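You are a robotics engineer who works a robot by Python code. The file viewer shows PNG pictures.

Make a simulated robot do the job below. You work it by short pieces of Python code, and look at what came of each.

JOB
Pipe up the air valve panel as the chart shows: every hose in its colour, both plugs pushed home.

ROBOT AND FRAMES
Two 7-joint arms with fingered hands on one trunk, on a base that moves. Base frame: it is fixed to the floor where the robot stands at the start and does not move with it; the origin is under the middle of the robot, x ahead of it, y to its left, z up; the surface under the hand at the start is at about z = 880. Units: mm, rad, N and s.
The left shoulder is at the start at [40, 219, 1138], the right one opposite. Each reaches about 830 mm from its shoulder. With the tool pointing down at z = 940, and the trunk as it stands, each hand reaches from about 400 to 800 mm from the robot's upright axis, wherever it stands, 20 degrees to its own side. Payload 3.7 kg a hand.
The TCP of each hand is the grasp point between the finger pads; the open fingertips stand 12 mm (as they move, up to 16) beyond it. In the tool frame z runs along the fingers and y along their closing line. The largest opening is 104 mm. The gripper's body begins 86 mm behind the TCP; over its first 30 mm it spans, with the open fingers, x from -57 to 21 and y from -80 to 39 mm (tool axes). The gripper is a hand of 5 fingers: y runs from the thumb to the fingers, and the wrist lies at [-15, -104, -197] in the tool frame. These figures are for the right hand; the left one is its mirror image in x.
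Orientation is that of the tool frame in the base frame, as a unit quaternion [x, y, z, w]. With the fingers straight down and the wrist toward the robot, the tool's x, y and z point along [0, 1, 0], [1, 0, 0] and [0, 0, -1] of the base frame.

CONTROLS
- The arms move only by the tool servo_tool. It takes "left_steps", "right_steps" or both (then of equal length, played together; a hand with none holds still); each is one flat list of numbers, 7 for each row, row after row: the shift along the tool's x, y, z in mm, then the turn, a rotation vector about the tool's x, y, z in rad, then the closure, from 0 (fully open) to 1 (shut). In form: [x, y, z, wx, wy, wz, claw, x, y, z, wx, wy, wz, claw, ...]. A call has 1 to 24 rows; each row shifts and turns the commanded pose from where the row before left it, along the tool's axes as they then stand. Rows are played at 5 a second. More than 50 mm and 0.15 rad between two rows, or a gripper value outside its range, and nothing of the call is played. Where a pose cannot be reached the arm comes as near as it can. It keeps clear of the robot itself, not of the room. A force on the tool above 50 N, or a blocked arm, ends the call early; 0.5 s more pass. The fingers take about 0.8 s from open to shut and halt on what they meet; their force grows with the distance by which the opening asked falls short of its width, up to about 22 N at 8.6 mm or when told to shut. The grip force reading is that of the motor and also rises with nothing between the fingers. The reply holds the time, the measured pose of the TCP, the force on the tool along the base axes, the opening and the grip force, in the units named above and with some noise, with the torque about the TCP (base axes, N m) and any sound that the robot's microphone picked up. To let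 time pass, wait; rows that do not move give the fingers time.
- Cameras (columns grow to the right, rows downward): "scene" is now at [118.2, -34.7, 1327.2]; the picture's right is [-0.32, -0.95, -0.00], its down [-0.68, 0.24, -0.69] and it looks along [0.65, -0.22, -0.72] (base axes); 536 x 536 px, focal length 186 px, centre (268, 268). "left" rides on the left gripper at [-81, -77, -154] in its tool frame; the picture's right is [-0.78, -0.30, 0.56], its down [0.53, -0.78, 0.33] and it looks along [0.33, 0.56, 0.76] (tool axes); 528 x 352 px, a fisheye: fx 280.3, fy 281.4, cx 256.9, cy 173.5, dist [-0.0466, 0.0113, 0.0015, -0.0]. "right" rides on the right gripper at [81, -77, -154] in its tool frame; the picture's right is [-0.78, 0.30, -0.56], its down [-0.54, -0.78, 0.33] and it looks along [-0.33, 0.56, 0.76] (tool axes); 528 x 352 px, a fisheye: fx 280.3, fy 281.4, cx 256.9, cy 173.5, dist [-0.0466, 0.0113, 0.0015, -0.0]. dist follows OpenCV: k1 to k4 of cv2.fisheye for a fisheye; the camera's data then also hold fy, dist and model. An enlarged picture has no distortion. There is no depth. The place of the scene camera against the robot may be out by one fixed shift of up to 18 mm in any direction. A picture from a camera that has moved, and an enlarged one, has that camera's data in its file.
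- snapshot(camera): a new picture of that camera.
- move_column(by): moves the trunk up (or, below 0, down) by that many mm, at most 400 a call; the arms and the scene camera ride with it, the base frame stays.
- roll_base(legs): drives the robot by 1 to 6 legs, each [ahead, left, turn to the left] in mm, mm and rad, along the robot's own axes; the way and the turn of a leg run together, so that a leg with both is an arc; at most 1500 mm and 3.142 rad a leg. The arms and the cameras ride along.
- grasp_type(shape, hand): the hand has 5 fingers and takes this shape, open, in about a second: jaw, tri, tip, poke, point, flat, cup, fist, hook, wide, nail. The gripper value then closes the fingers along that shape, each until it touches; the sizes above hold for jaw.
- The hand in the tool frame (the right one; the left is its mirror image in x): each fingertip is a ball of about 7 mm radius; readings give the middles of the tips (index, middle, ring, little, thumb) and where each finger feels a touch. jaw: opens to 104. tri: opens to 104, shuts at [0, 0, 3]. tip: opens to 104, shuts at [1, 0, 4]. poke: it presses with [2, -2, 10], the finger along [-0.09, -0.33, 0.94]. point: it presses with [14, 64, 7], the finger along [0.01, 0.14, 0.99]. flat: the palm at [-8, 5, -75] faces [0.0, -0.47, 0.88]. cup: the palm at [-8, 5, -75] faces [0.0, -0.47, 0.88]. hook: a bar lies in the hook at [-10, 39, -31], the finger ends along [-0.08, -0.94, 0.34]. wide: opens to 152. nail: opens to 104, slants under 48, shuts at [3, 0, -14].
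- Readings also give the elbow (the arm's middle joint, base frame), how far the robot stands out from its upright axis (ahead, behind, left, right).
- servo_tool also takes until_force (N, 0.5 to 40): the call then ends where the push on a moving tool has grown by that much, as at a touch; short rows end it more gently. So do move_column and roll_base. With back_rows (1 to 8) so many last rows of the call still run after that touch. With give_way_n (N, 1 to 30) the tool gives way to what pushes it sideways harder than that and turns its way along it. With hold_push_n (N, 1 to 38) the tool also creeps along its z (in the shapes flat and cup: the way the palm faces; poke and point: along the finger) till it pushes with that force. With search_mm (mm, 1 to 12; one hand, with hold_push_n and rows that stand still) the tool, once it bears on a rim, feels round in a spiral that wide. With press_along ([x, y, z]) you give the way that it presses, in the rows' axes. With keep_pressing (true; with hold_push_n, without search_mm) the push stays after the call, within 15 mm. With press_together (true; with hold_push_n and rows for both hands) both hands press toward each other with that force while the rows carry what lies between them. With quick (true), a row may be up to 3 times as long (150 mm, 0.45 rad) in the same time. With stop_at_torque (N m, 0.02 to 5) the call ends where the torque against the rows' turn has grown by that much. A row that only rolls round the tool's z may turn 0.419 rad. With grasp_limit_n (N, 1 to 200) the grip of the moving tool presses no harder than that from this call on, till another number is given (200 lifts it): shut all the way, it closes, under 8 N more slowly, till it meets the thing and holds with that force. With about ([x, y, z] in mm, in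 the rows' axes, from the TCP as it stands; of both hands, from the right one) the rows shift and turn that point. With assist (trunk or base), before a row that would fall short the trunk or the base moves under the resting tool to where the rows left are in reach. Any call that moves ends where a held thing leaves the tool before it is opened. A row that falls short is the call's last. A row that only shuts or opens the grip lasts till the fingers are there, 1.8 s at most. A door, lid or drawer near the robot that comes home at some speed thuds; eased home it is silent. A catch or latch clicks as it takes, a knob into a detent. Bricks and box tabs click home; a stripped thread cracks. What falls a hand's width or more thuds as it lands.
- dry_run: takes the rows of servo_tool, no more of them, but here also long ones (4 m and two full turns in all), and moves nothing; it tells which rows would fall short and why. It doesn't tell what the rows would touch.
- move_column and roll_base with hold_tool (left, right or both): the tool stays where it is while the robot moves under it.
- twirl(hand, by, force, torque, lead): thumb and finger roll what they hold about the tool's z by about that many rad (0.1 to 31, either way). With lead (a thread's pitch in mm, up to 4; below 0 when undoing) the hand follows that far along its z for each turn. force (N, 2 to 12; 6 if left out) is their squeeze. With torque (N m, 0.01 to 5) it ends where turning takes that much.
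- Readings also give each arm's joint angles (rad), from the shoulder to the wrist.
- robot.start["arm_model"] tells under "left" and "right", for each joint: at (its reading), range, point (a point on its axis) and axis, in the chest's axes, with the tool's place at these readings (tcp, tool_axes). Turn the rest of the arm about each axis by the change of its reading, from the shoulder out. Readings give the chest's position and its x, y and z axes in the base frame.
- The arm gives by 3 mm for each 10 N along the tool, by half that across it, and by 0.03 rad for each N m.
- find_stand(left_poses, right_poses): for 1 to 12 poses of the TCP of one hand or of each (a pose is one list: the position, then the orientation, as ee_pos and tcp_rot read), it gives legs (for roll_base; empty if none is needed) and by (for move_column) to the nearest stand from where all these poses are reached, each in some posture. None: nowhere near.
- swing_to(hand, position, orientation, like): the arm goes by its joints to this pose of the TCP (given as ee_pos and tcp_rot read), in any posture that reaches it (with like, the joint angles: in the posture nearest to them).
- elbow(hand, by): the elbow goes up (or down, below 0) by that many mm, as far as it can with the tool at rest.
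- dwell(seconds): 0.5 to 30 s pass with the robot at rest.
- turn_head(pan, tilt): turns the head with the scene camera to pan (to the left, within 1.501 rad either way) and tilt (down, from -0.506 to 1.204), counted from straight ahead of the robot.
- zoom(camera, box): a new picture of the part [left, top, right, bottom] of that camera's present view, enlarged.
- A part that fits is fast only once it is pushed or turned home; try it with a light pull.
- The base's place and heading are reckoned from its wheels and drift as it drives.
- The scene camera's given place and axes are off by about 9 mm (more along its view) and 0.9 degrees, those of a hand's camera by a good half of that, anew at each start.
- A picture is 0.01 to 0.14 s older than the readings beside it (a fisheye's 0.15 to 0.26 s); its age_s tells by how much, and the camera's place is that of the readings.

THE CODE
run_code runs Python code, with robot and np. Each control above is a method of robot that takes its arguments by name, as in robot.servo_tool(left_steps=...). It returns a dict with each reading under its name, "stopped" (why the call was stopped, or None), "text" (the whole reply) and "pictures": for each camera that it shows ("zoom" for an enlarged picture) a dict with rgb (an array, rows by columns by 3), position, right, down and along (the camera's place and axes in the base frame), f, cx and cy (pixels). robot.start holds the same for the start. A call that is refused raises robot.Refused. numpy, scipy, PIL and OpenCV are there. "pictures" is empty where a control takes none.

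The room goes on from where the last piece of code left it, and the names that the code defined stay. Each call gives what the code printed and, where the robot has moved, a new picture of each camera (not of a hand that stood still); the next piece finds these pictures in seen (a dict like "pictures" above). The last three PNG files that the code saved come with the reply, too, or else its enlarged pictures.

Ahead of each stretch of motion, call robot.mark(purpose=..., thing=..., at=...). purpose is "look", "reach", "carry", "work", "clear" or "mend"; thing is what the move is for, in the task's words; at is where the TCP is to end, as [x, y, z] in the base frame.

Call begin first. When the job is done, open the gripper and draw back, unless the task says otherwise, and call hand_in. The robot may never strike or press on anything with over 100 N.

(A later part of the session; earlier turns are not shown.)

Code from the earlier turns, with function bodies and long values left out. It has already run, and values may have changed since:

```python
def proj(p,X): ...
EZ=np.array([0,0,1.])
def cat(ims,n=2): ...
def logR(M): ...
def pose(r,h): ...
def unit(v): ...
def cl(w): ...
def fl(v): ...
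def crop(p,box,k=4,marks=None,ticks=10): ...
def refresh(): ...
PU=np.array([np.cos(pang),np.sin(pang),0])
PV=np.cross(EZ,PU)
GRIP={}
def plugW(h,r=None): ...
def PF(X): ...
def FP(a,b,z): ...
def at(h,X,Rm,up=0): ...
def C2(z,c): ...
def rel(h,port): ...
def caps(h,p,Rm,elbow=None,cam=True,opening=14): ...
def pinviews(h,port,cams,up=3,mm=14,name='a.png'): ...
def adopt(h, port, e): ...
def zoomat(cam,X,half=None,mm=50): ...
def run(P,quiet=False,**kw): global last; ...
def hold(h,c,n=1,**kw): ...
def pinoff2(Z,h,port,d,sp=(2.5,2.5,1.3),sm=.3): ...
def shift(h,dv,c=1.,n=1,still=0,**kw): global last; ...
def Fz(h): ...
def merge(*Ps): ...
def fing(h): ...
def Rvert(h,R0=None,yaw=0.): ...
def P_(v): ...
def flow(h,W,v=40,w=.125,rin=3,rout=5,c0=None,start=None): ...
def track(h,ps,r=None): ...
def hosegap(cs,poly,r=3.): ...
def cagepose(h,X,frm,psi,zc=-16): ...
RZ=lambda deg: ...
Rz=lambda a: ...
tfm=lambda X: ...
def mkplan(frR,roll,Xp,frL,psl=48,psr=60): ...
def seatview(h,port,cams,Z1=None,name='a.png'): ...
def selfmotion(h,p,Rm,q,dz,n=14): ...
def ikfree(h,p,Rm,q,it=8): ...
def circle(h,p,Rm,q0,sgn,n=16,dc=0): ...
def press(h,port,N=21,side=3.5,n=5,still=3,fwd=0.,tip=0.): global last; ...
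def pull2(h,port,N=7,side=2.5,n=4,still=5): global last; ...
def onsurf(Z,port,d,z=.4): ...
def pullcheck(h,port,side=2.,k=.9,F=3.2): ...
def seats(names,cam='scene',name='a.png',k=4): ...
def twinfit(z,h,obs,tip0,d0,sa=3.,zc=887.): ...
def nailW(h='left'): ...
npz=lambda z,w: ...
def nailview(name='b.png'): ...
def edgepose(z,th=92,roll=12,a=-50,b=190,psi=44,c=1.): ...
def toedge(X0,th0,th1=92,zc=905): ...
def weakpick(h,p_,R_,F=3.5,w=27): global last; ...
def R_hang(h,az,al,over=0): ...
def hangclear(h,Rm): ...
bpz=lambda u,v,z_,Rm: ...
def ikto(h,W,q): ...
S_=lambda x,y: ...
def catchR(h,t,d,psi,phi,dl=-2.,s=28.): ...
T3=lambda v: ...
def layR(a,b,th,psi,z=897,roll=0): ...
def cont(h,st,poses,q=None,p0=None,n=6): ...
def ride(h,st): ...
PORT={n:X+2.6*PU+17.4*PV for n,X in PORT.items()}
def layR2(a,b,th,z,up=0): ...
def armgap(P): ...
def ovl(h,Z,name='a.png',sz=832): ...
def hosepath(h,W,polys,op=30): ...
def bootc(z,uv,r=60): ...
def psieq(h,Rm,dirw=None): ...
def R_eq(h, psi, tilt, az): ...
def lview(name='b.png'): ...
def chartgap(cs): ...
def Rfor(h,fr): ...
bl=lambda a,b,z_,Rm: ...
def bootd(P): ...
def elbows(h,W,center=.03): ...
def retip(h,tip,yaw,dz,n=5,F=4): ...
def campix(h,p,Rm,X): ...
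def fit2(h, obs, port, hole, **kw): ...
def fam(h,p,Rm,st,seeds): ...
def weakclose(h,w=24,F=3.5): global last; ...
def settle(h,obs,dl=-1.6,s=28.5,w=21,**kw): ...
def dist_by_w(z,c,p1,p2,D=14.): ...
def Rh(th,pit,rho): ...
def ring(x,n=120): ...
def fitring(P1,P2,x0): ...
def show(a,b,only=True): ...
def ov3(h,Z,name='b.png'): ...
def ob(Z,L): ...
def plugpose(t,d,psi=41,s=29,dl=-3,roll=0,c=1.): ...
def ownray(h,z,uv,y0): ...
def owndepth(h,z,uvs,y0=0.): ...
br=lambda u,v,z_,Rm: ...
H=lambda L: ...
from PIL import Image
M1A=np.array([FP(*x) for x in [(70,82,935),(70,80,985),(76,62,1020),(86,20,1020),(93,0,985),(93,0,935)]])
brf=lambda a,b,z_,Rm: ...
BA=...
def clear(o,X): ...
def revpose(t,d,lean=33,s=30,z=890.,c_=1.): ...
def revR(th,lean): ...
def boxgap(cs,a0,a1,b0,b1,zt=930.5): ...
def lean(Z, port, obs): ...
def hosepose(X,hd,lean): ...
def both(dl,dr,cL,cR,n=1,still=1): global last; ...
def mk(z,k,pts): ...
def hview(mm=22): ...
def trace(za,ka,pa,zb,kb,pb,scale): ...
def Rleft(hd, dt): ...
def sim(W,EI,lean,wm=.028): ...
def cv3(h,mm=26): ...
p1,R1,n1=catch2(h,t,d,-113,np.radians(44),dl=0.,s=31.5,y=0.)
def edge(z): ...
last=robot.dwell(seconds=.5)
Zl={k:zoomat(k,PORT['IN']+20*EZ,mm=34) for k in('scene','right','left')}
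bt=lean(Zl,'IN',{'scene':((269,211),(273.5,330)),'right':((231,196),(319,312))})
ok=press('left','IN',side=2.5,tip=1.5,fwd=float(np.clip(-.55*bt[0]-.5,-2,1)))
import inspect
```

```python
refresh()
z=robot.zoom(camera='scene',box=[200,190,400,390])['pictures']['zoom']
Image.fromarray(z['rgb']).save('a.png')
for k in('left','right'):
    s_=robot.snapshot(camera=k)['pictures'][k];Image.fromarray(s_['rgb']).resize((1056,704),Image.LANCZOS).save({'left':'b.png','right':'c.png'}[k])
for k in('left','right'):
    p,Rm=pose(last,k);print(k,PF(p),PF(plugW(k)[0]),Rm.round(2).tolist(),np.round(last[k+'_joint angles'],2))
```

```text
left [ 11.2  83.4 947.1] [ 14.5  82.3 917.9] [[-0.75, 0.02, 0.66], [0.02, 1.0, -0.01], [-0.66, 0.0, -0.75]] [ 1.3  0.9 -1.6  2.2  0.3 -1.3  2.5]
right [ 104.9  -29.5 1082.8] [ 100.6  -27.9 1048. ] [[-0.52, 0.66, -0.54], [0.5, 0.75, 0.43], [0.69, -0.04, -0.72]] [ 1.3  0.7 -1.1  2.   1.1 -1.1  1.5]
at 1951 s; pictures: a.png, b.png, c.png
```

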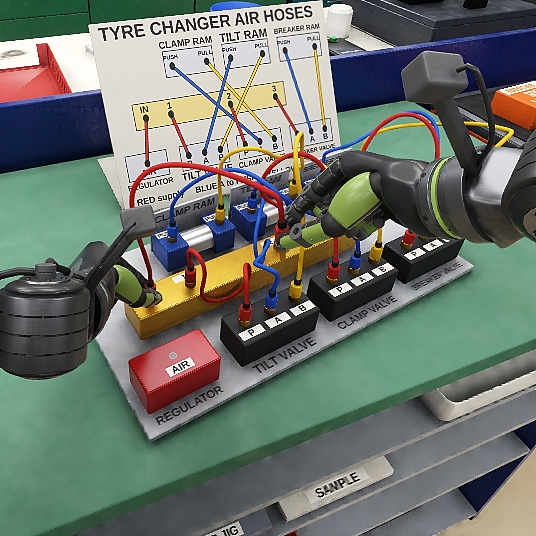

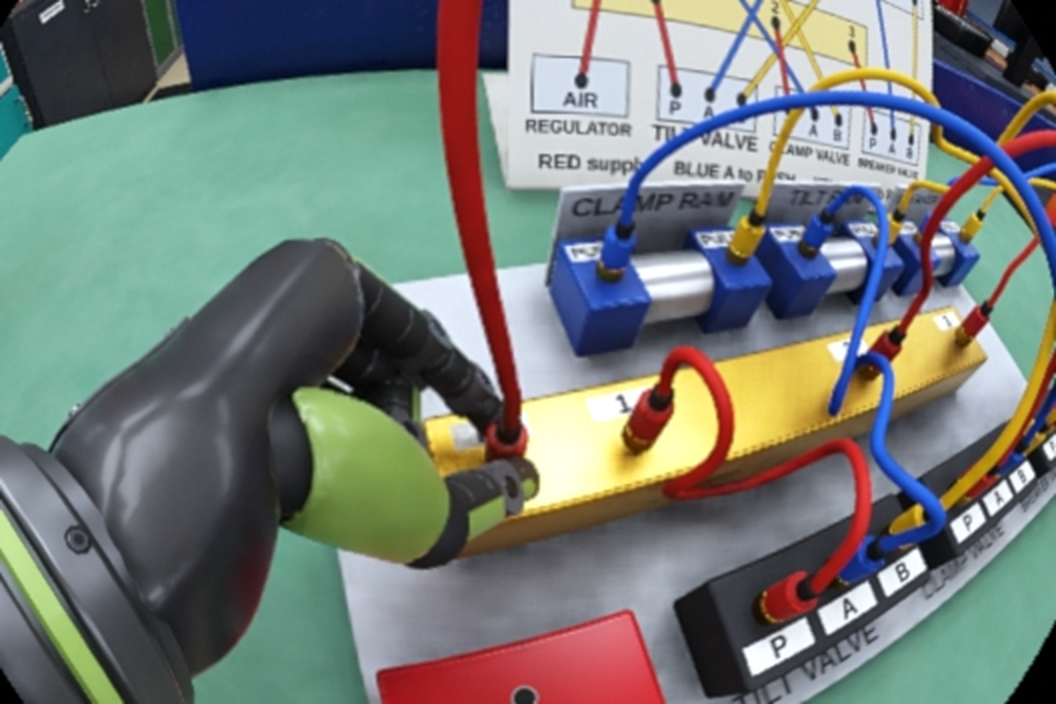

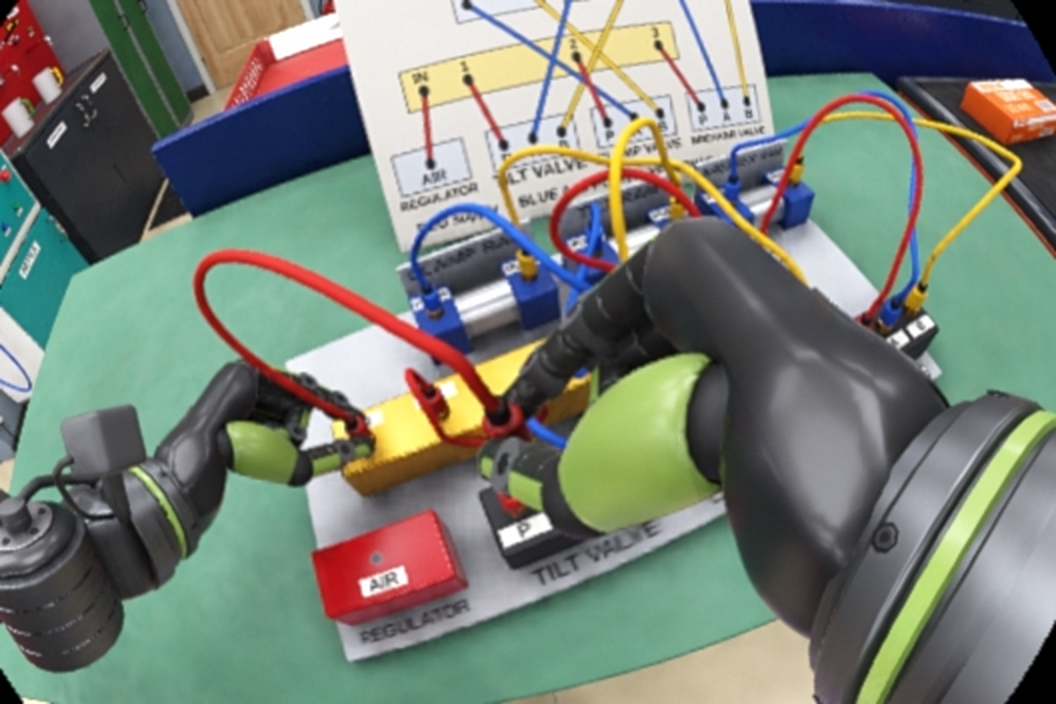

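```python
def azel(X,P0):
    d=X-P0;return round(np.degrees(np.arctan2(d@PU,-d@PV))),round(np.degrees(np.arctan2(d[2],np.hypot(d[0],d[1])))),round(np.linalg.norm(d))
sc=robot.snapshot(camera='scene')['pictures']['scene']
print('scene',azel(sc['position'],PORT['AIR']))
pl,Rl=pose(last,'left')
camL=np.array([-81,-77,-154.]);alL=np.array([.33,.56,.76])
for nm,(p_,R_) in {'now':(pl,Rl),'back':(pl+42*EZ-50*PU,Rl),'b2':(FP(-80,70,975),Rl),'b3':(FP(-100,70,965),Rl),'b4':(FP(-100,60,970),R1),'b5':(FP(-120,50,960),Rl),'b6':(FP(-100,40,960),Rl)}.items():
    cp=p_+R_@camL;v=unit(PORT['AIR']-cp);vt=R_.T@v
    print(nm,azel(cp,PORT['AIR']),'img',round(np.degrees(np.arctan2(vt@np.array([-.78,-.3,.56]),vt@alL))),round(np.degrees(np.arctan2(vt@np.array([.53,-.78,.33]),vt@alL))),PF(cp))
    track('left',flow('left',[(p_,R_,0.)]))
for fr in (30,40,50,60):
    R_=Rfor('right',fr);w_=at('right',PORT['AIR'],R_,up=-13);cs=caps('right',w_[0],w_[1],opening=20)
    print(fr,'hose M1',round(hosegap(cs,M1A)),'P1 plug',round(hosegap(cs,[PORT['P1'],PORT['P1']+35*EZ],7)),'A1',round(hosegap(cs,[PORT['A1'],PORT['A1']+35*EZ],7)),'B1',round(hosegap(cs,[PORT['B1'],PORT['B1']+120*EZ],7)),'cam',azel(w_[0]+R_@np.array([81,-77,-154.]),PORT['AIR']))
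    track('right',flow('right',[at('right',PORT['AIR'],R_,up=60),w_]))
```

```text
scene (-28, 55, 564)
now (-99, 82, 187) img 4 37 [ -27.     4.4 1115.9]
  track left end [ 1.19  0.86 -1.51  2.16  0.31 -1.34  2.43] min margin 0.35 maxerr 0.0 elbow over table z 1106
back (-93, 71, 240) img 15 33 [ -77.     4.4 1157.9]
  track left end [ 1.25  1.05 -1.46  2.33  0.43 -1.35  2.39] min margin 0.18 maxerr 0.0 elbow over table z 1117
b2 (-86, 61, 244) img 25 27 [-118.2   -9.  1143.8]
  track left end [ 1.18  1.18 -1.48  2.45  0.34 -1.31  2.42] min margin 0.07 maxerr 0.0 elbow over table z 1117
b3 (-86, 56, 246) img 30 26 [-138.2   -9.  1133.8]
  track left end [ 1.14  1.26 -1.5   2.48  0.29 -1.26  2.43] min margin 0.04 maxerr 0.0 elbow over table z 1117
b4 (-86, 48, 265) img 26 12 [-175.5  -12.6 1128.9]
  track left end [ 1.18  1.45 -1.56  2.39  0.33 -0.65  2.04] min margin 0.13 maxerr 0.0 elbow over table z 1117
b5 (-80, 51, 255) img 31 19 [-158.2  -29.  1128.8]
  track left end [ 1.08  1.32 -1.51  2.48  0.21 -1.27  2.47] min margin 0.03 maxerr 35.0 elbow over table z 1116
b6 (-74, 54, 245) img 26 18 [-138.2  -39.  1128.8]
  track left end [ 1.09  1.21 -1.51  2.48  0.22 -1.37  2.48] min margin 0.03 maxerr 29.2 elbow over table z 1115
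30 hose M1 37 P1 plug 35 A1 65 B1 100 cam (-23, 66, 211)
  track right end [ 1.06  0.34 -1.42  2.07  0.26 -1.42  2.25] min margin 0.38 maxerr 0.0 elbow over table z 9999
40 hose M1 28 P1 plug 25 A1 56 B1 85 cam (-13, 66, 211)
  track right end [ 1.04  0.41 -1.36  2.06  0.36 -1.23  2.05] min margin 0.40 maxerr 0.0 elbow over table z 9999
50 hose M1 19 P1 plug 16 A1 43 B1 67 cam (-3, 66, 211)
  track right end [ 1.03  0.46 -1.31  2.01  0.52 -1.05  1.82] min margin 0.45 maxerr 0.0 elbow over table z 9999
60 hose M1 7 P1 plug 4 A1 30 B1 52 cam (7, 66, 211)
  track right end [ 1.04  0.49 -1.29  1.93  0.74 -0.9   1.55] min margin 0.50 maxerr 0.0 elbow over table z 9999
at 1951 s; pictures: none, as the robot has not moved
```

```python
pl,Rl=pose(last,'left');bk=-unit(np.array([Rl[0,2],Rl[1,2],0]))
p1=pl-2.5*EZ
WL=flow('left',[(p1+9*EZ+13*bk,Rl,cl(20)),(p1+25*EZ+50*bk,Rl,cl(20)),(FP(-105,60,970),R1,cl(20))],start=(p1,Rl),c0=cl(20),v=25,w=.08)
RA=Rfor('right',40)
WR=flow('right',[at('right',FP(40,-18,1025),Rfor('right',46)),at('right',PORT['AIR'],RA,up=45),at('right',PORT['AIR'],RA,up=16)],v=22,rin=5,rout=6)
print(len(WL),len(WR))
P=merge({'left':WL},{'right':WR})
hosepath('right',P['right'],[M1A,BA,[PORT['P1'],PORT['P1']+35*EZ],[PORT['B1'],PORT['B1']+150*EZ]],op=14)
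print(armgap(P));track('left',P['left']);track('right',P['right']);elbows('left',P['left'])
hosepath('left',P['left'],[[PORT['IN'],PORT['IN']+60*EZ]],op=20)
print(np.array([PF(x) for x in M1A]).round())
```

```text
12 13
[[  63   60   56   51   49   50   49   41   37   34   31   30   30]
 [  64   64   66   69   72   67   64   64   64   63   61   60   60]
 [ 105  103  100   96   92   89   83   70   60   50   44   40   39]
 [  30   31   34   41   53   66   78   86   89   89   89   89   89]
 [1079 1078 1075 1071 1065 1055 1040 1024 1010  998  989  983  981]]
[109, 113, 123, 130, 131, 125, 115, 108, 103, 102, 101, 100, 100]
  track left end [ 1.1   1.47 -1.48  2.39  0.33 -0.63  2.03] min margin 0.10 maxerr 0.0 elbow over table z 1116
  track right end [ 1.08  0.4  -1.31  2.08  0.43 -1.29  2.03] min margin 0.39 maxerr 0.0 elbow over table z 9999
[[  90   43  -21  -58  -64]
 [ 128  112   75   43   36]
 [1116 1127 1144 1162 1165]]
[[  3   8  22  40  55  68  79  88  95  98 100 101 101]
 [951 957 966 972 974 974 974 975 976 976 977 977 977]]
[[  70.   82.  935.]
 [  70.   80.  985.]
 [  76.   62. 1020.]
 [  86.   20. 1020.]
 [  93.   -0.  985.]
 [  93.   -0.  935.]]
at 1951 s; pictures: none, as the robot has not moved
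```

```python
robot.mark(purpose='clear',thing='red plug in IN',at=fl(FP(-105,60,970)))
shift('left',-2.5*EZ,n=1,still=0)
print(Fz('left'))
hold('left',cl(20),2);fing('left')
pl,Rl=pose(last,'left')
WL=flow('left',[(pl+9*EZ+13*bk,Rl,cl(20)),(pl+25*EZ+50*bk,Rl,cl(20)),(FP(-105,60,970),R1,cl(20))],v=25,w=.08)
robot.mark(purpose='carry',thing='red hose plug to AIR',at=fl(WR[-1][0]))
run(merge({'left':WL},{'right':WR}))
rel('right','AIR');fing('right');fing('left')
Z=pinviews('right','AIR',('left','scene','right'),up=16,mm=30)
```

```text
0.8
  left tips [-0.3, 16.7, 3.2]  [-0.2, -18.5, 3.8] touch None w 20.8 ff 0.1 F [0.0, -0.2, 0.6]
   left err [-1.8  1.6 -0.7] rot 0.005
   right err [-1.   0.1 -0.3] rot 0.005
   right AIR pin [-0.9 -0.  15.7] tilt 0.2 -0.2 F [ 0.3  0.8 -0.8]
  right tips [0.3, 9.7, 3.7]  [0.5, -12.7, 2.5] touch [[1.4, 6.4, 3.4], None, None, None, [0.4, -7.0, 3.5]] w 8.6 ff 22.0 F [0.3, 0.8, -0.8]
  left tips [-0.3, 16.7, 3.2]  [-0.2, -18.5, 3.8] touch None w 20.9 ff 0.1 F [0.5, 0.0, 0.5]
at 1956 s; pictures: scene, right, left, a.png
```

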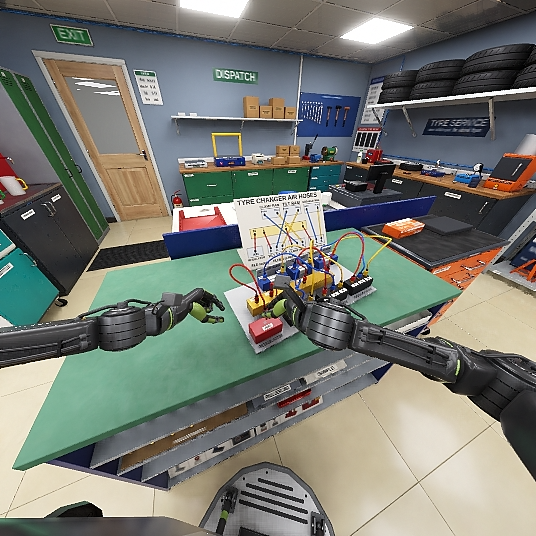

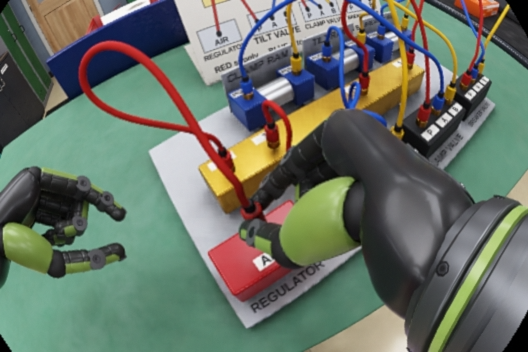

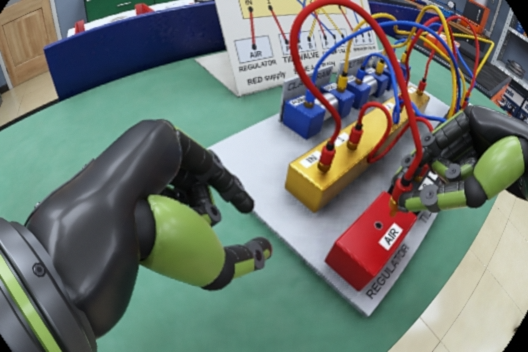

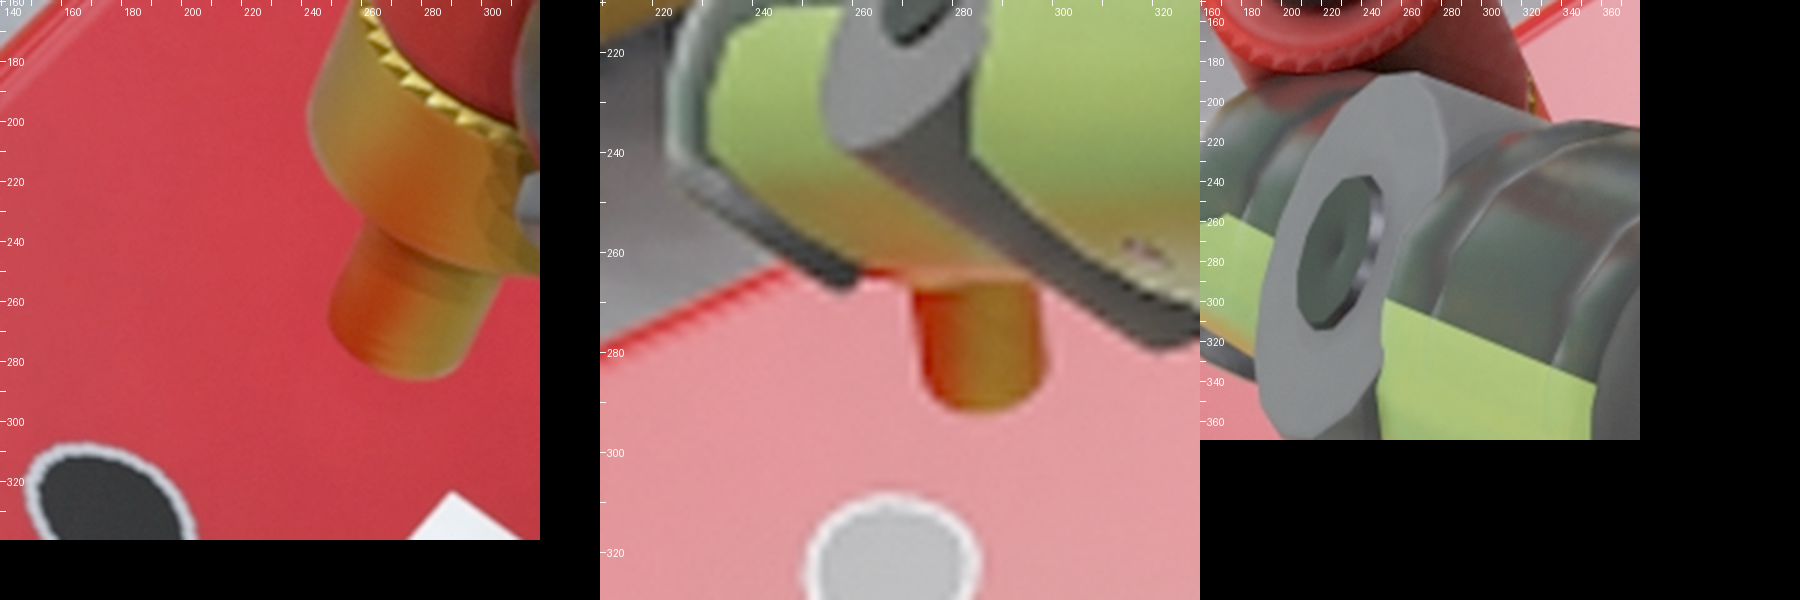

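```python
Z={}
ims=[]
for k in('left','scene','right'):
    z=zoomat(k,PORT['AIR']+30*EZ,mm=42);Z[k]=z
    pc=C2(z,k);t,d=plugW('right')
    print(k,'tip',proj(pc,t).round(),'boot',proj(pc,t-47*d).round(),'hole',proj(pc,PORT['AIR']).round(),z['rgb'].shape)
    zz=dict(z);zz['rgb']=(255*(z['rgb']/255.)**.7).astype(np.uint8);H,W=z['rgb'].shape[:2]
    crop(zz,(0,0,W,H),2).save({'left':'a.png','scene':'b.png','right':'c.png'}[k])
```

```text
left tip [197. 292.] boot [310. 143.] hole [168. 330.] (528, 528, 3)
scene tip [267. 320.] boot [267. 185.] hole [270. 360.] (536, 536, 3)
right tip [274. 292.] boot [230. 161.] hole [289. 323.] (528, 528, 3)
at 1956 s; pictures: a.png, b.png, c.png
```

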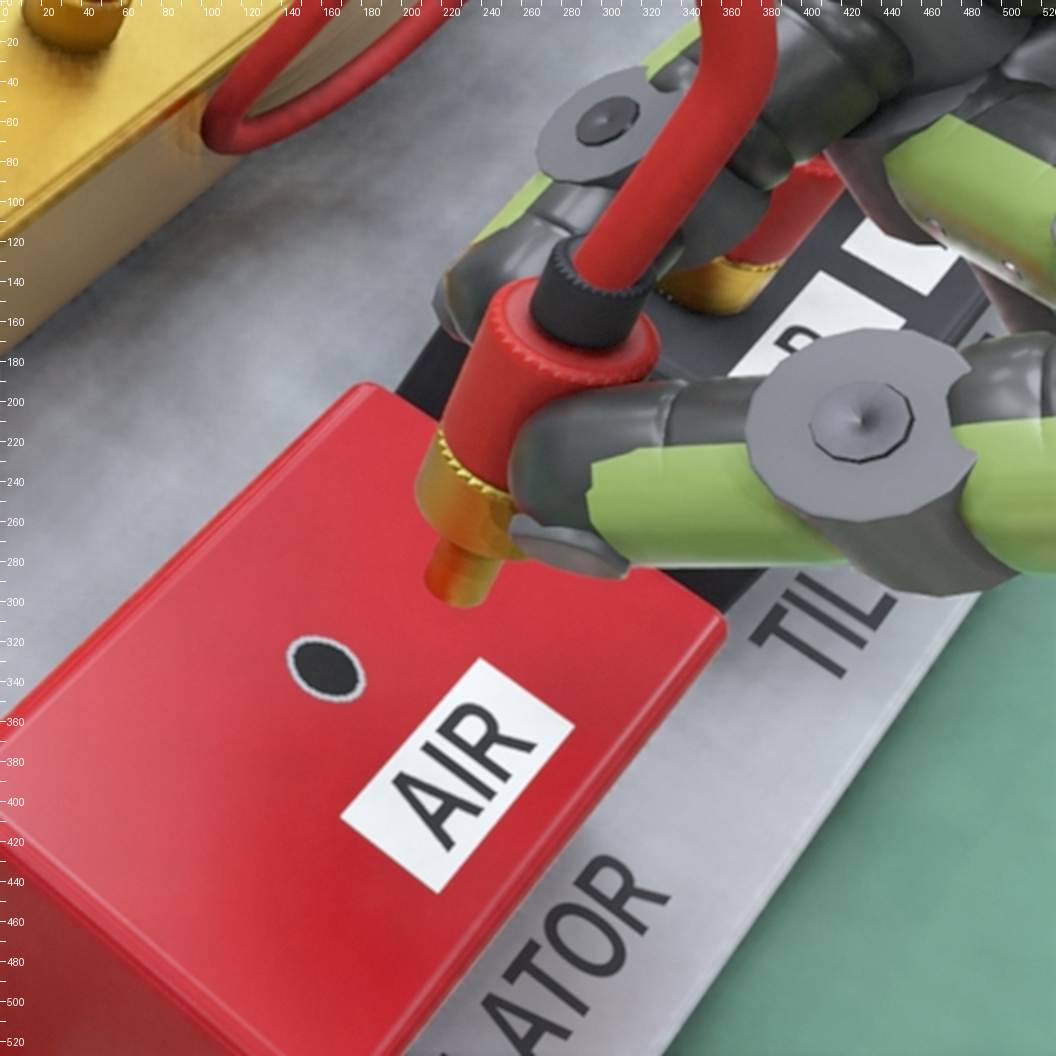

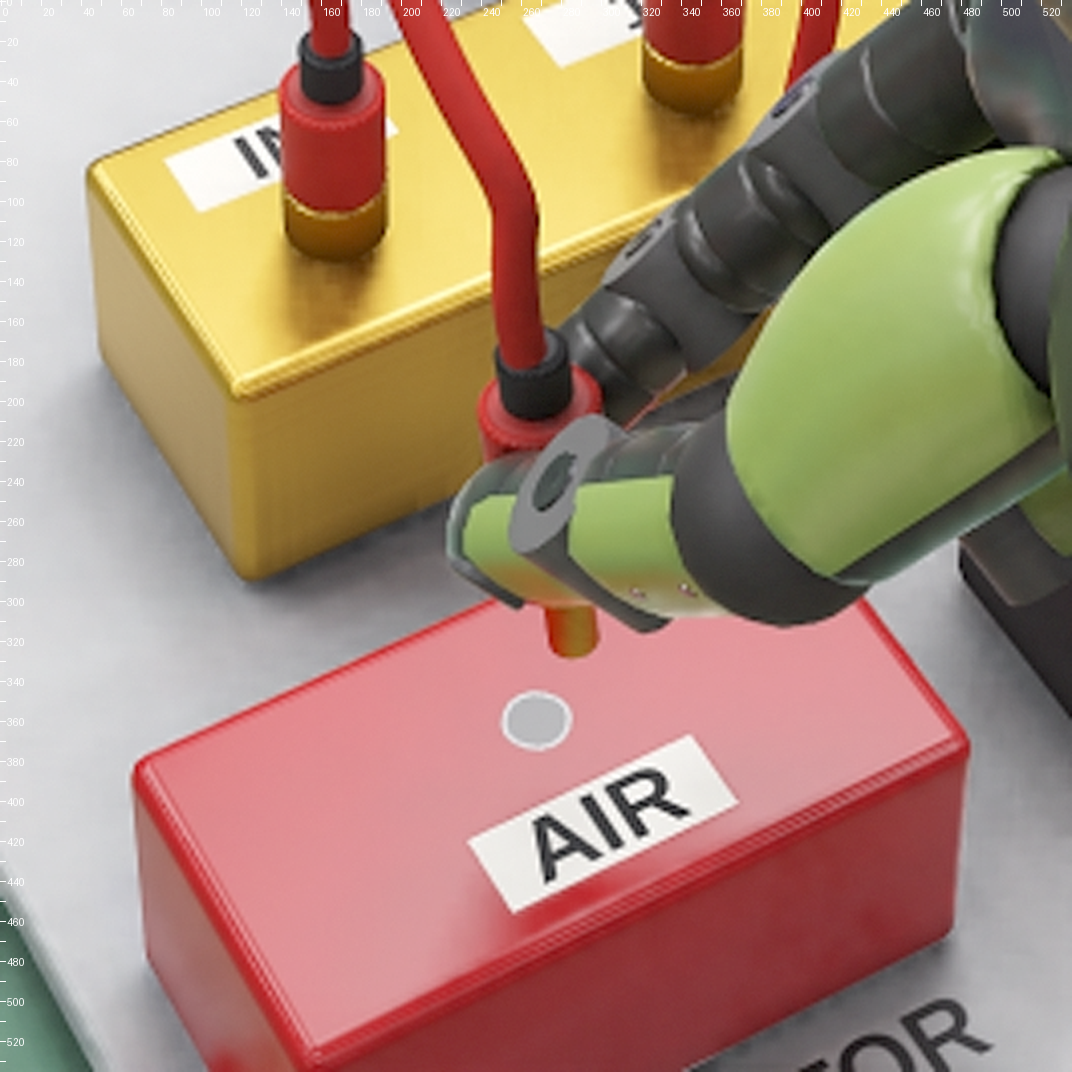

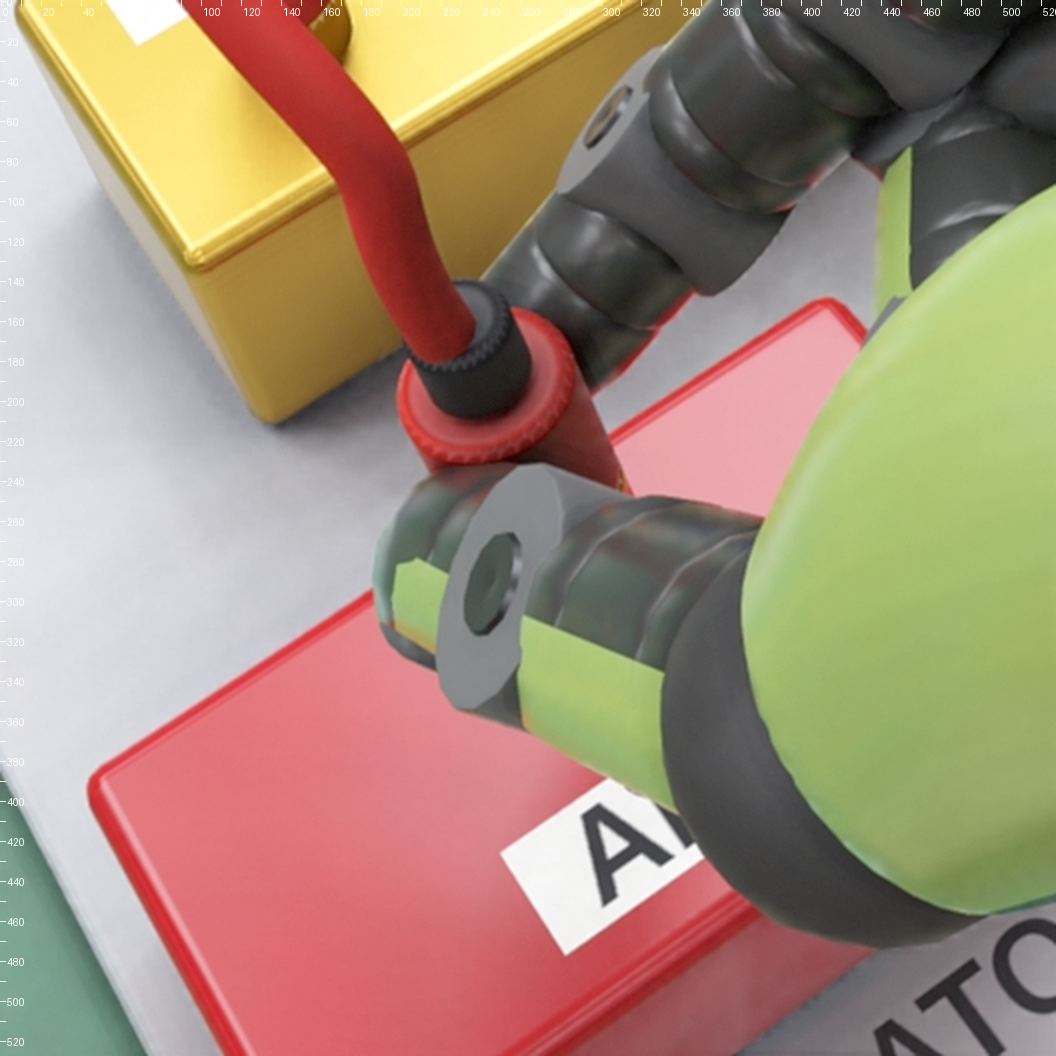

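```python
G0=GRIP['right']
obs=[(Z['left'],'left',0,(228.5,289.5)),(Z['left'],'left',47,(302,131)),(Z['scene'],'scene',0,(286.5,318.5)),(Z['scene'],'scene',47,(266,174)),(Z['right'],'right',47,(230,162))]
fit2('right',obs,'AIR',{'left':(163,334),'scene':(268,360)})
R_=Rvert('right');print(np.degrees(logR(R_@pose(last,'right')[1].T)))
w_=at('right',PORT['AIR'],R_,up=-13);cs=caps('right',w_[0],w_[1],opening=20)
print('hose M1',round(hosegap(cs,M1A)),'P1 plug',round(hosegap(cs,[PORT['P1'],PORT['P1']+35*EZ],7)),boxgap(cs,-40,45,-25,25))
track('right',flow('right',[w_]))
```

```text
right tip [-22.6   0.   21.9] centre [ 0.9 -0.8  3.2] y0 -0.9 psi 51.5 side 1.5 res/sigma [-1.   1.3  1.7  0.3  1.1 -0.5 -1.3 -0.6 -0.8 -1.9]
   right depth offset -0.3 (+ is outward), grip 29.4 from tip, y -0.7
   right AIR pin [ 2.8 -4.4 19. ] tilt 4.6 -6.8 F [ 0.3  0.8 -0.8]
[ 7.1  4.2 -0. ]
hose M1 29 P1 plug 26 [8, 23, 41, 7, 21, 37, 26, 19, 24, 28, 20, 25, 58, 68, 113, 189, 194]
  track right end [ 0.9   0.46 -1.3   2.07  0.24 -1.08  2.08] min margin 0.43 maxerr 0.0 elbow over table z 9999
at 1956 s; pictures: none, as the robot has not moved
```

```python
robot.mark(purpose='carry',thing='red hose plug to AIR',at=fl(at('right',PORT['AIR'],R_,up=5)[0]))
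run({'right':flow('right',[at('right',PORT['AIR'],R_,up=5)],v=8,w=.05,rin=2,rout=3)})
rel('right','AIR');fing('right')
Z=pinviews('right','AIR',('left','scene'),up=2,mm=16)
```

```text
right err [-0.2 -0.2  1.3] rot 0.003
   right AIR pin [-0.2 -0.1  6.3] tilt 0.1 0.2 F [-0.3  0.1  0.6]
  right tips [0.3, 9.7, 3.7]  [0.5, -12.7, 2.5] touch [[1.1, 6.5, 2.8], None, None, None, [-0.5, -7.3, 2.9]] w 8.6 ff 21.5 F [-0.3, 0.1, 0.6]
at 1957 s; pictures: scene, right, a.png
```

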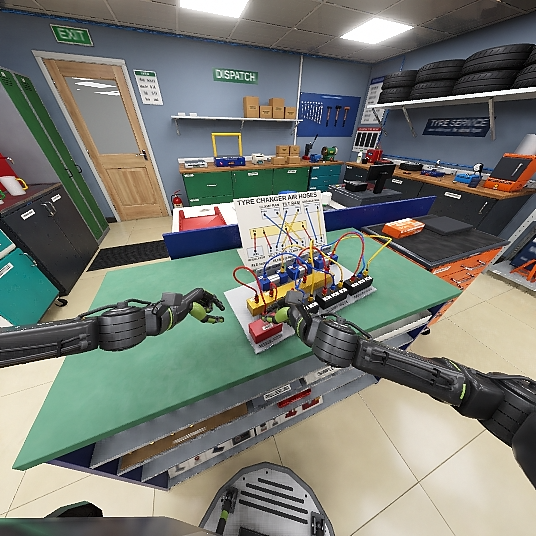

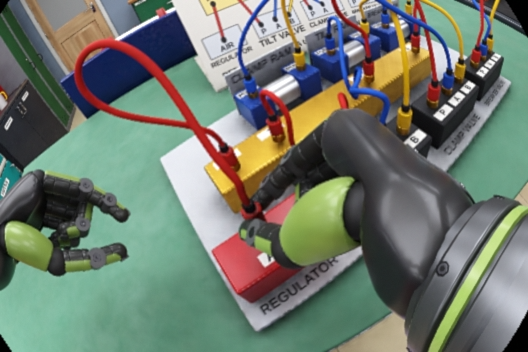

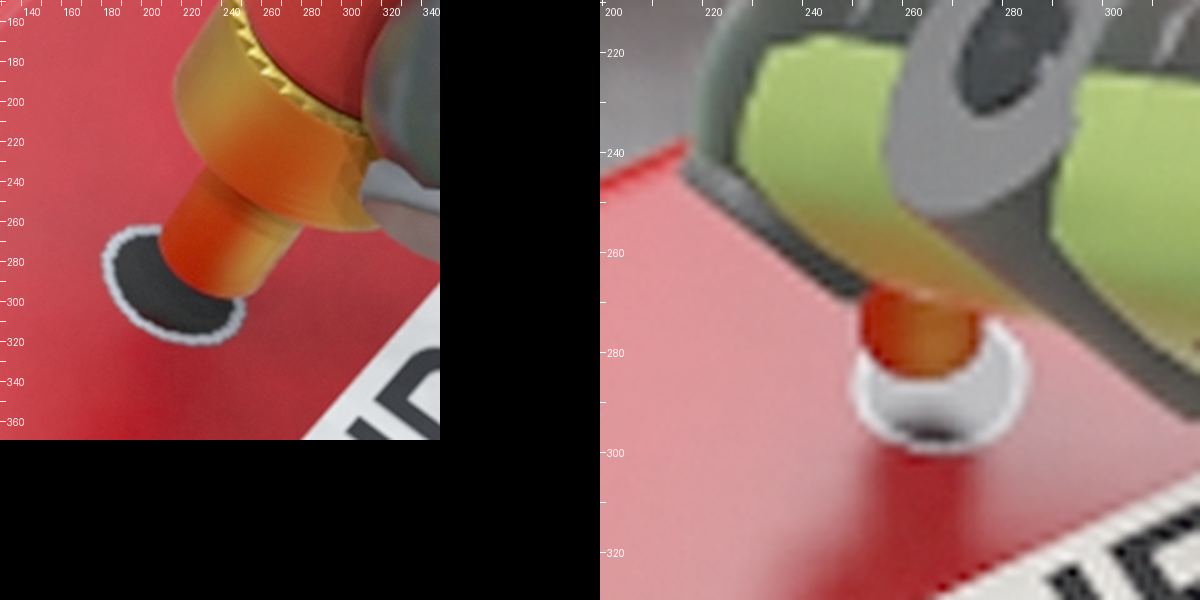

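```python
e=pinoff2(Z,'right','AIR',{'left':((235.3,277.5),(217,292.7)),'scene':((264.4,276),(267.9,286.2))})
```

```text
pin offset [-1.4 -0.7  5.1] model [-0.2 -0.1  6.3] res/sig [-0.5 -0.3 -1.   0.3 -0.  -0.2 -0.2] sd [0.4 0.3 0.5]
at 1957 s; pictures: none, as the robot has not moved
```

```python
adopt('right','AIR',e)
shift('right',-e[0]*PU-e[1]*PV-(e[2]-2.3)*EZ,n=2,still=1)
rel('right','AIR')
Z=pinviews('right','AIR',('left','scene'),up=0,mm=14)
```

```text
right AIR pin [-1.3 -0.   1.4] tilt -0.0 0.2 F [0.2 0.8 0.4]
at 1958 s; pictures: scene, right, a.png
```

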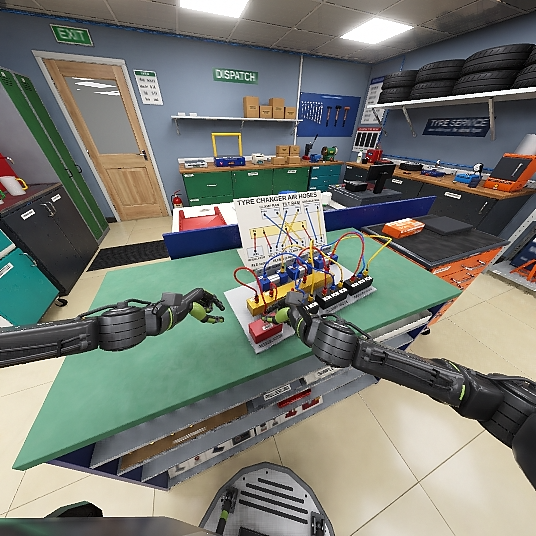

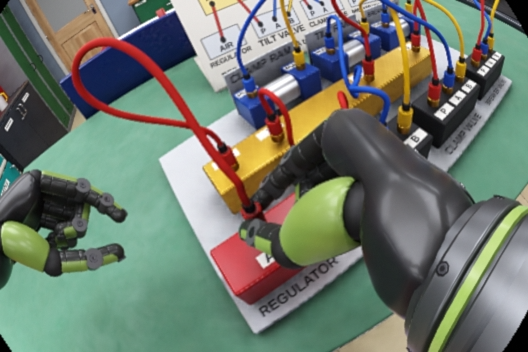

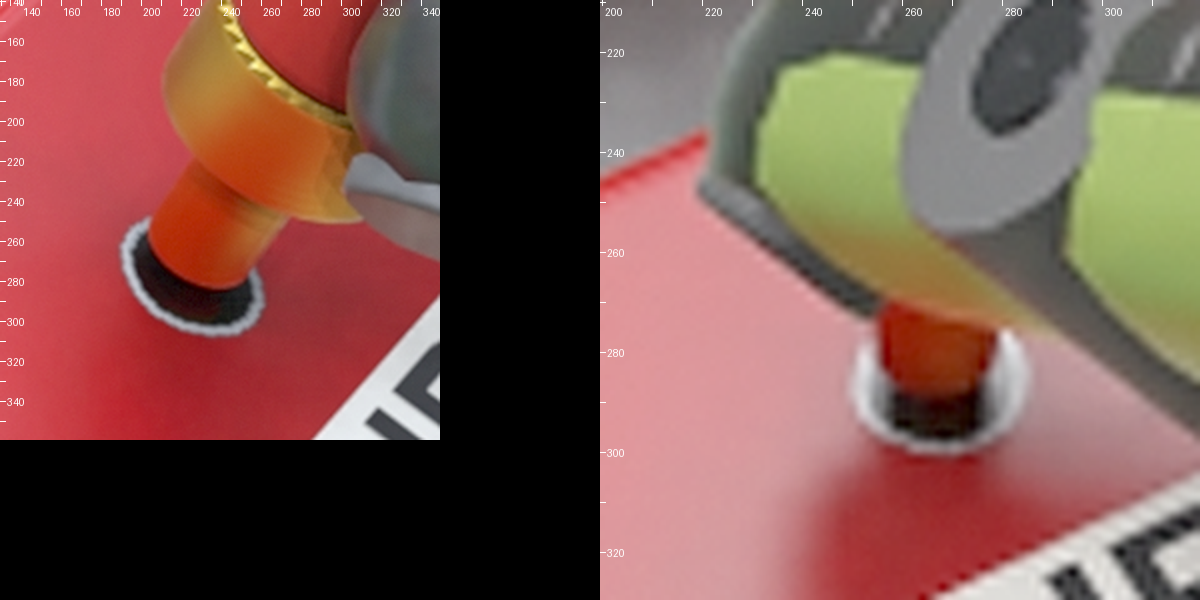

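```python
e=pinoff2(Z,'right','AIR',{'left':((230,264),(226.2,277.5)),'scene':((267.6,279.6),(268.2,286.2))})
```

```text
pin offset [0.1 0.5 1.3] model [-1.3 -0.   1.4] res/sig [ 0.6  0.2 -0.   0.   0.4  0.  -0.3] sd [0.4 0.3 0.5]
at 1958 s; pictures: none, as the robot has not moved
```

```python
adopt('right','AIR',e)
robot.mark(purpose='work',thing='push the red plug into AIR',at=fl(pose(last,'right')[0]-15*EZ))
shift('right',-8.5*EZ-.3*PV,n=4,until_force=3)
rel('right','AIR');fing('right')
Z={};ims=[]
for k in('left','scene'):
    z=zoomat(k,PORT['AIR']+20*EZ,mm=32);Z[k]=z;pc=C2(z,k);t,d=plugW('right')
    print(k,'boot',proj(pc,t-47*d).round(),'hole',proj(pc,PORT['AIR']).round())
    zz=dict(z);zz['rgb']=(255*(z['rgb']/255.)**.7).astype(np.uint8)
    ims.append(crop(zz,(100,80,440,440),2))
cat(ims,2).save('a.png')
```

```text
>> ["stopped in row 4 (right hand): the force on the tool changed by as much as was asked; the commanded pose now lies on the row's line, as far along as the tool got"]
   right AIR pin [ 1.7 -0.4 -3.3] tilt -0.1 0.0 F [-0.9 -0.7 -0.6]
  right tips [0.9, 10.1, 2.9]  [0.5, -12.7, 2.5] touch [[0.7, 5.3, 3.1], None, None, None, [0.1, -7.3, 2.9]] w 8.6 ff 21.9 F [-0.9, -0.6, -0.6]
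left boot [329. 150.] hole [188. 326.]
scene boot [279. 200.] hole [270. 322.]
at 1960 s; pictures: scene, right, a.png
```

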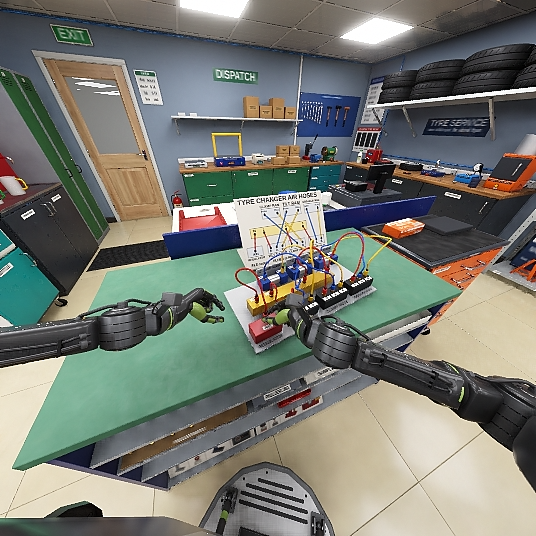

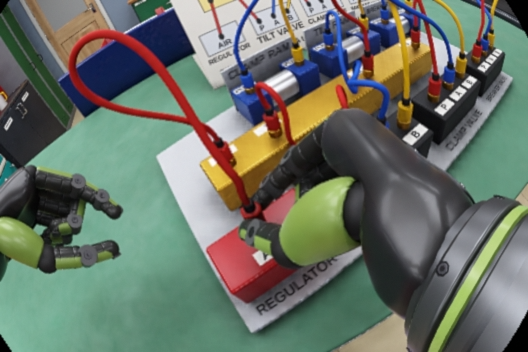

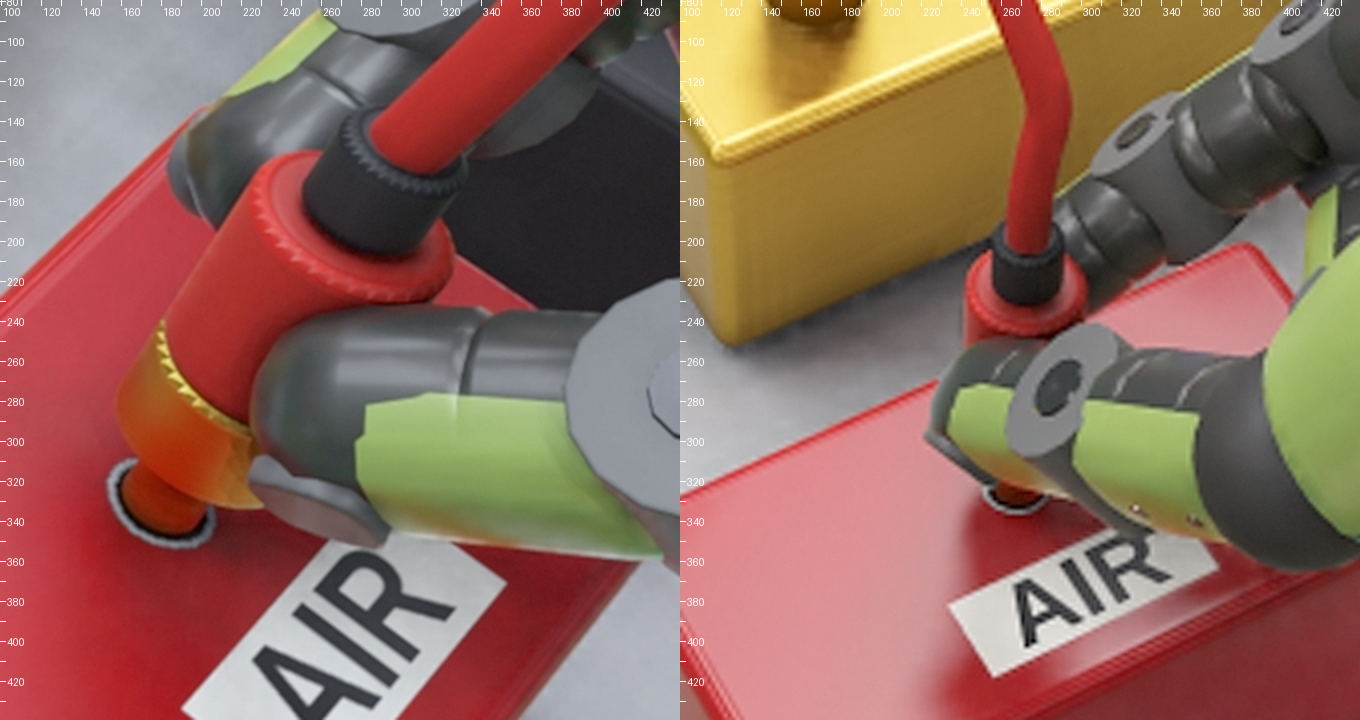

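```python
x=lean(Z,'AIR',{'left':((301.5,154),(180.5,331.5)),'scene':((273.5,201.5),(267.5,324))})
Rm=pose(last,'right')[1];print('y axis',Rm[:,1]@PU,Rm[:,1]@PV,' fwd',unit(Rm[:,2]*[1,1,0])@PU,unit(Rm[:,2]*[1,1,0])@PV)
```

```text
boot top at [ 2.3  1.6 41.5] [ 0.1  0.3 -0.  -0.4 -0.8]
y axis 0.7609004602513987 0.6483013256165059  fwd -0.6647381698081312 0.7470764121561704
at 1960 s; pictures: none, as the robot has not moved
```

```python
ok=press('right','AIR',side=3.8,tip=1.5,fwd=0.3);print(ok)
```

```text
>> ['heard: snap']
   right AIR pin [  1.5  -0.8 -15. ] tilt 0.9 0.3 F [ 3.6  1.8 19.9]
  right tips [0.9, 10.1, 2.9]  [1.1, -11.9, 2.6] touch [[0.7, 6.4, 2.9], None, None, None, [0.9, -6.8, 2.6]] w 9.0 ff 22.3 F [3.7, 1.6, 19.9]
True
at 1961 s; pictures: scene, right
```

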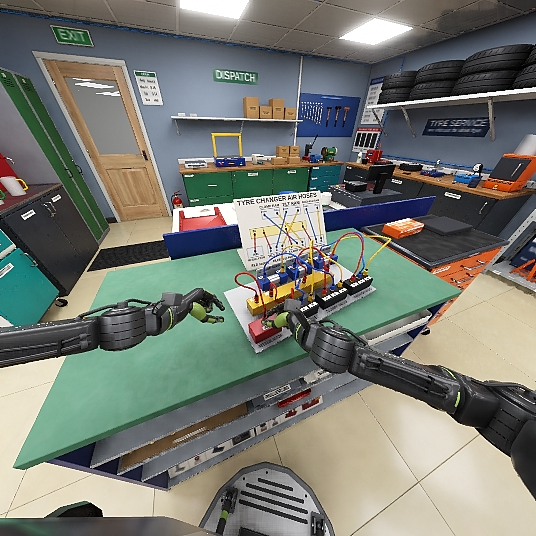

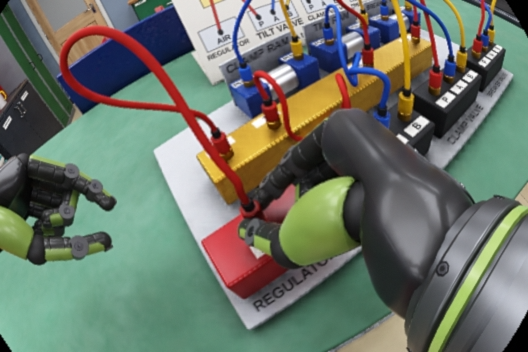

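```python
pullcheck('right','AIR',side=1.8,k=.68)
```

```text
pull F 2.1 rise 1.3
  pull F -1.9 rise 1.9
   right AIR pin [  0.1  -1.6 -13.1] tilt 1.1 -1.0 F [ 0.7  0.8 -1.5]
  right tips [1.0, 10.6, 4.1]  [-1.0, -12.1, 1.3] touch [[1.0, 6.9, 3.8], None, None, None, [-0.3, -7.4, 3.2]] w 8.6 ff 22.8 F [0.8, 0.8, -1.5]
at 1963 s; pictures: scene
```

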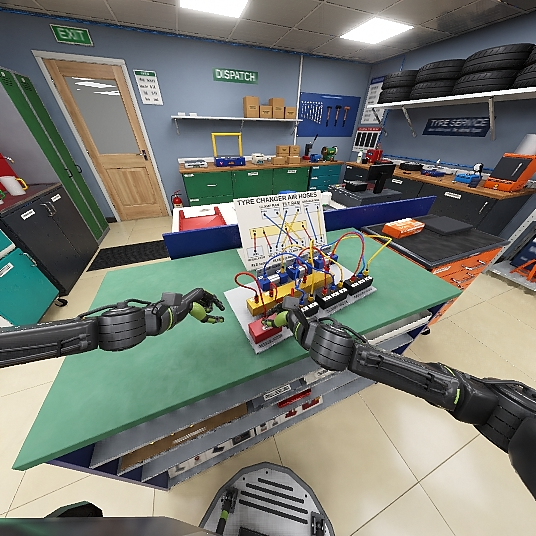

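```python
z0=pose(last,'right')[0][2]
shift('right',1.1*EZ,n=1,still=2);print('pull F %.1f rise %.1f'%(Fz('right'),pose(last,'right')[0][2]-z0));rel('right','AIR')
seats(['AIR','IN','M1','P1'],cam='left')
```

```text
pull F -5.3 rise 0.3
   right AIR pin [  0.2  -1.4 -12.9] tilt 1.1 -1.0 F [-0.8  0.5 -4. ]
at 1964 s; pictures: scene, a.png
```

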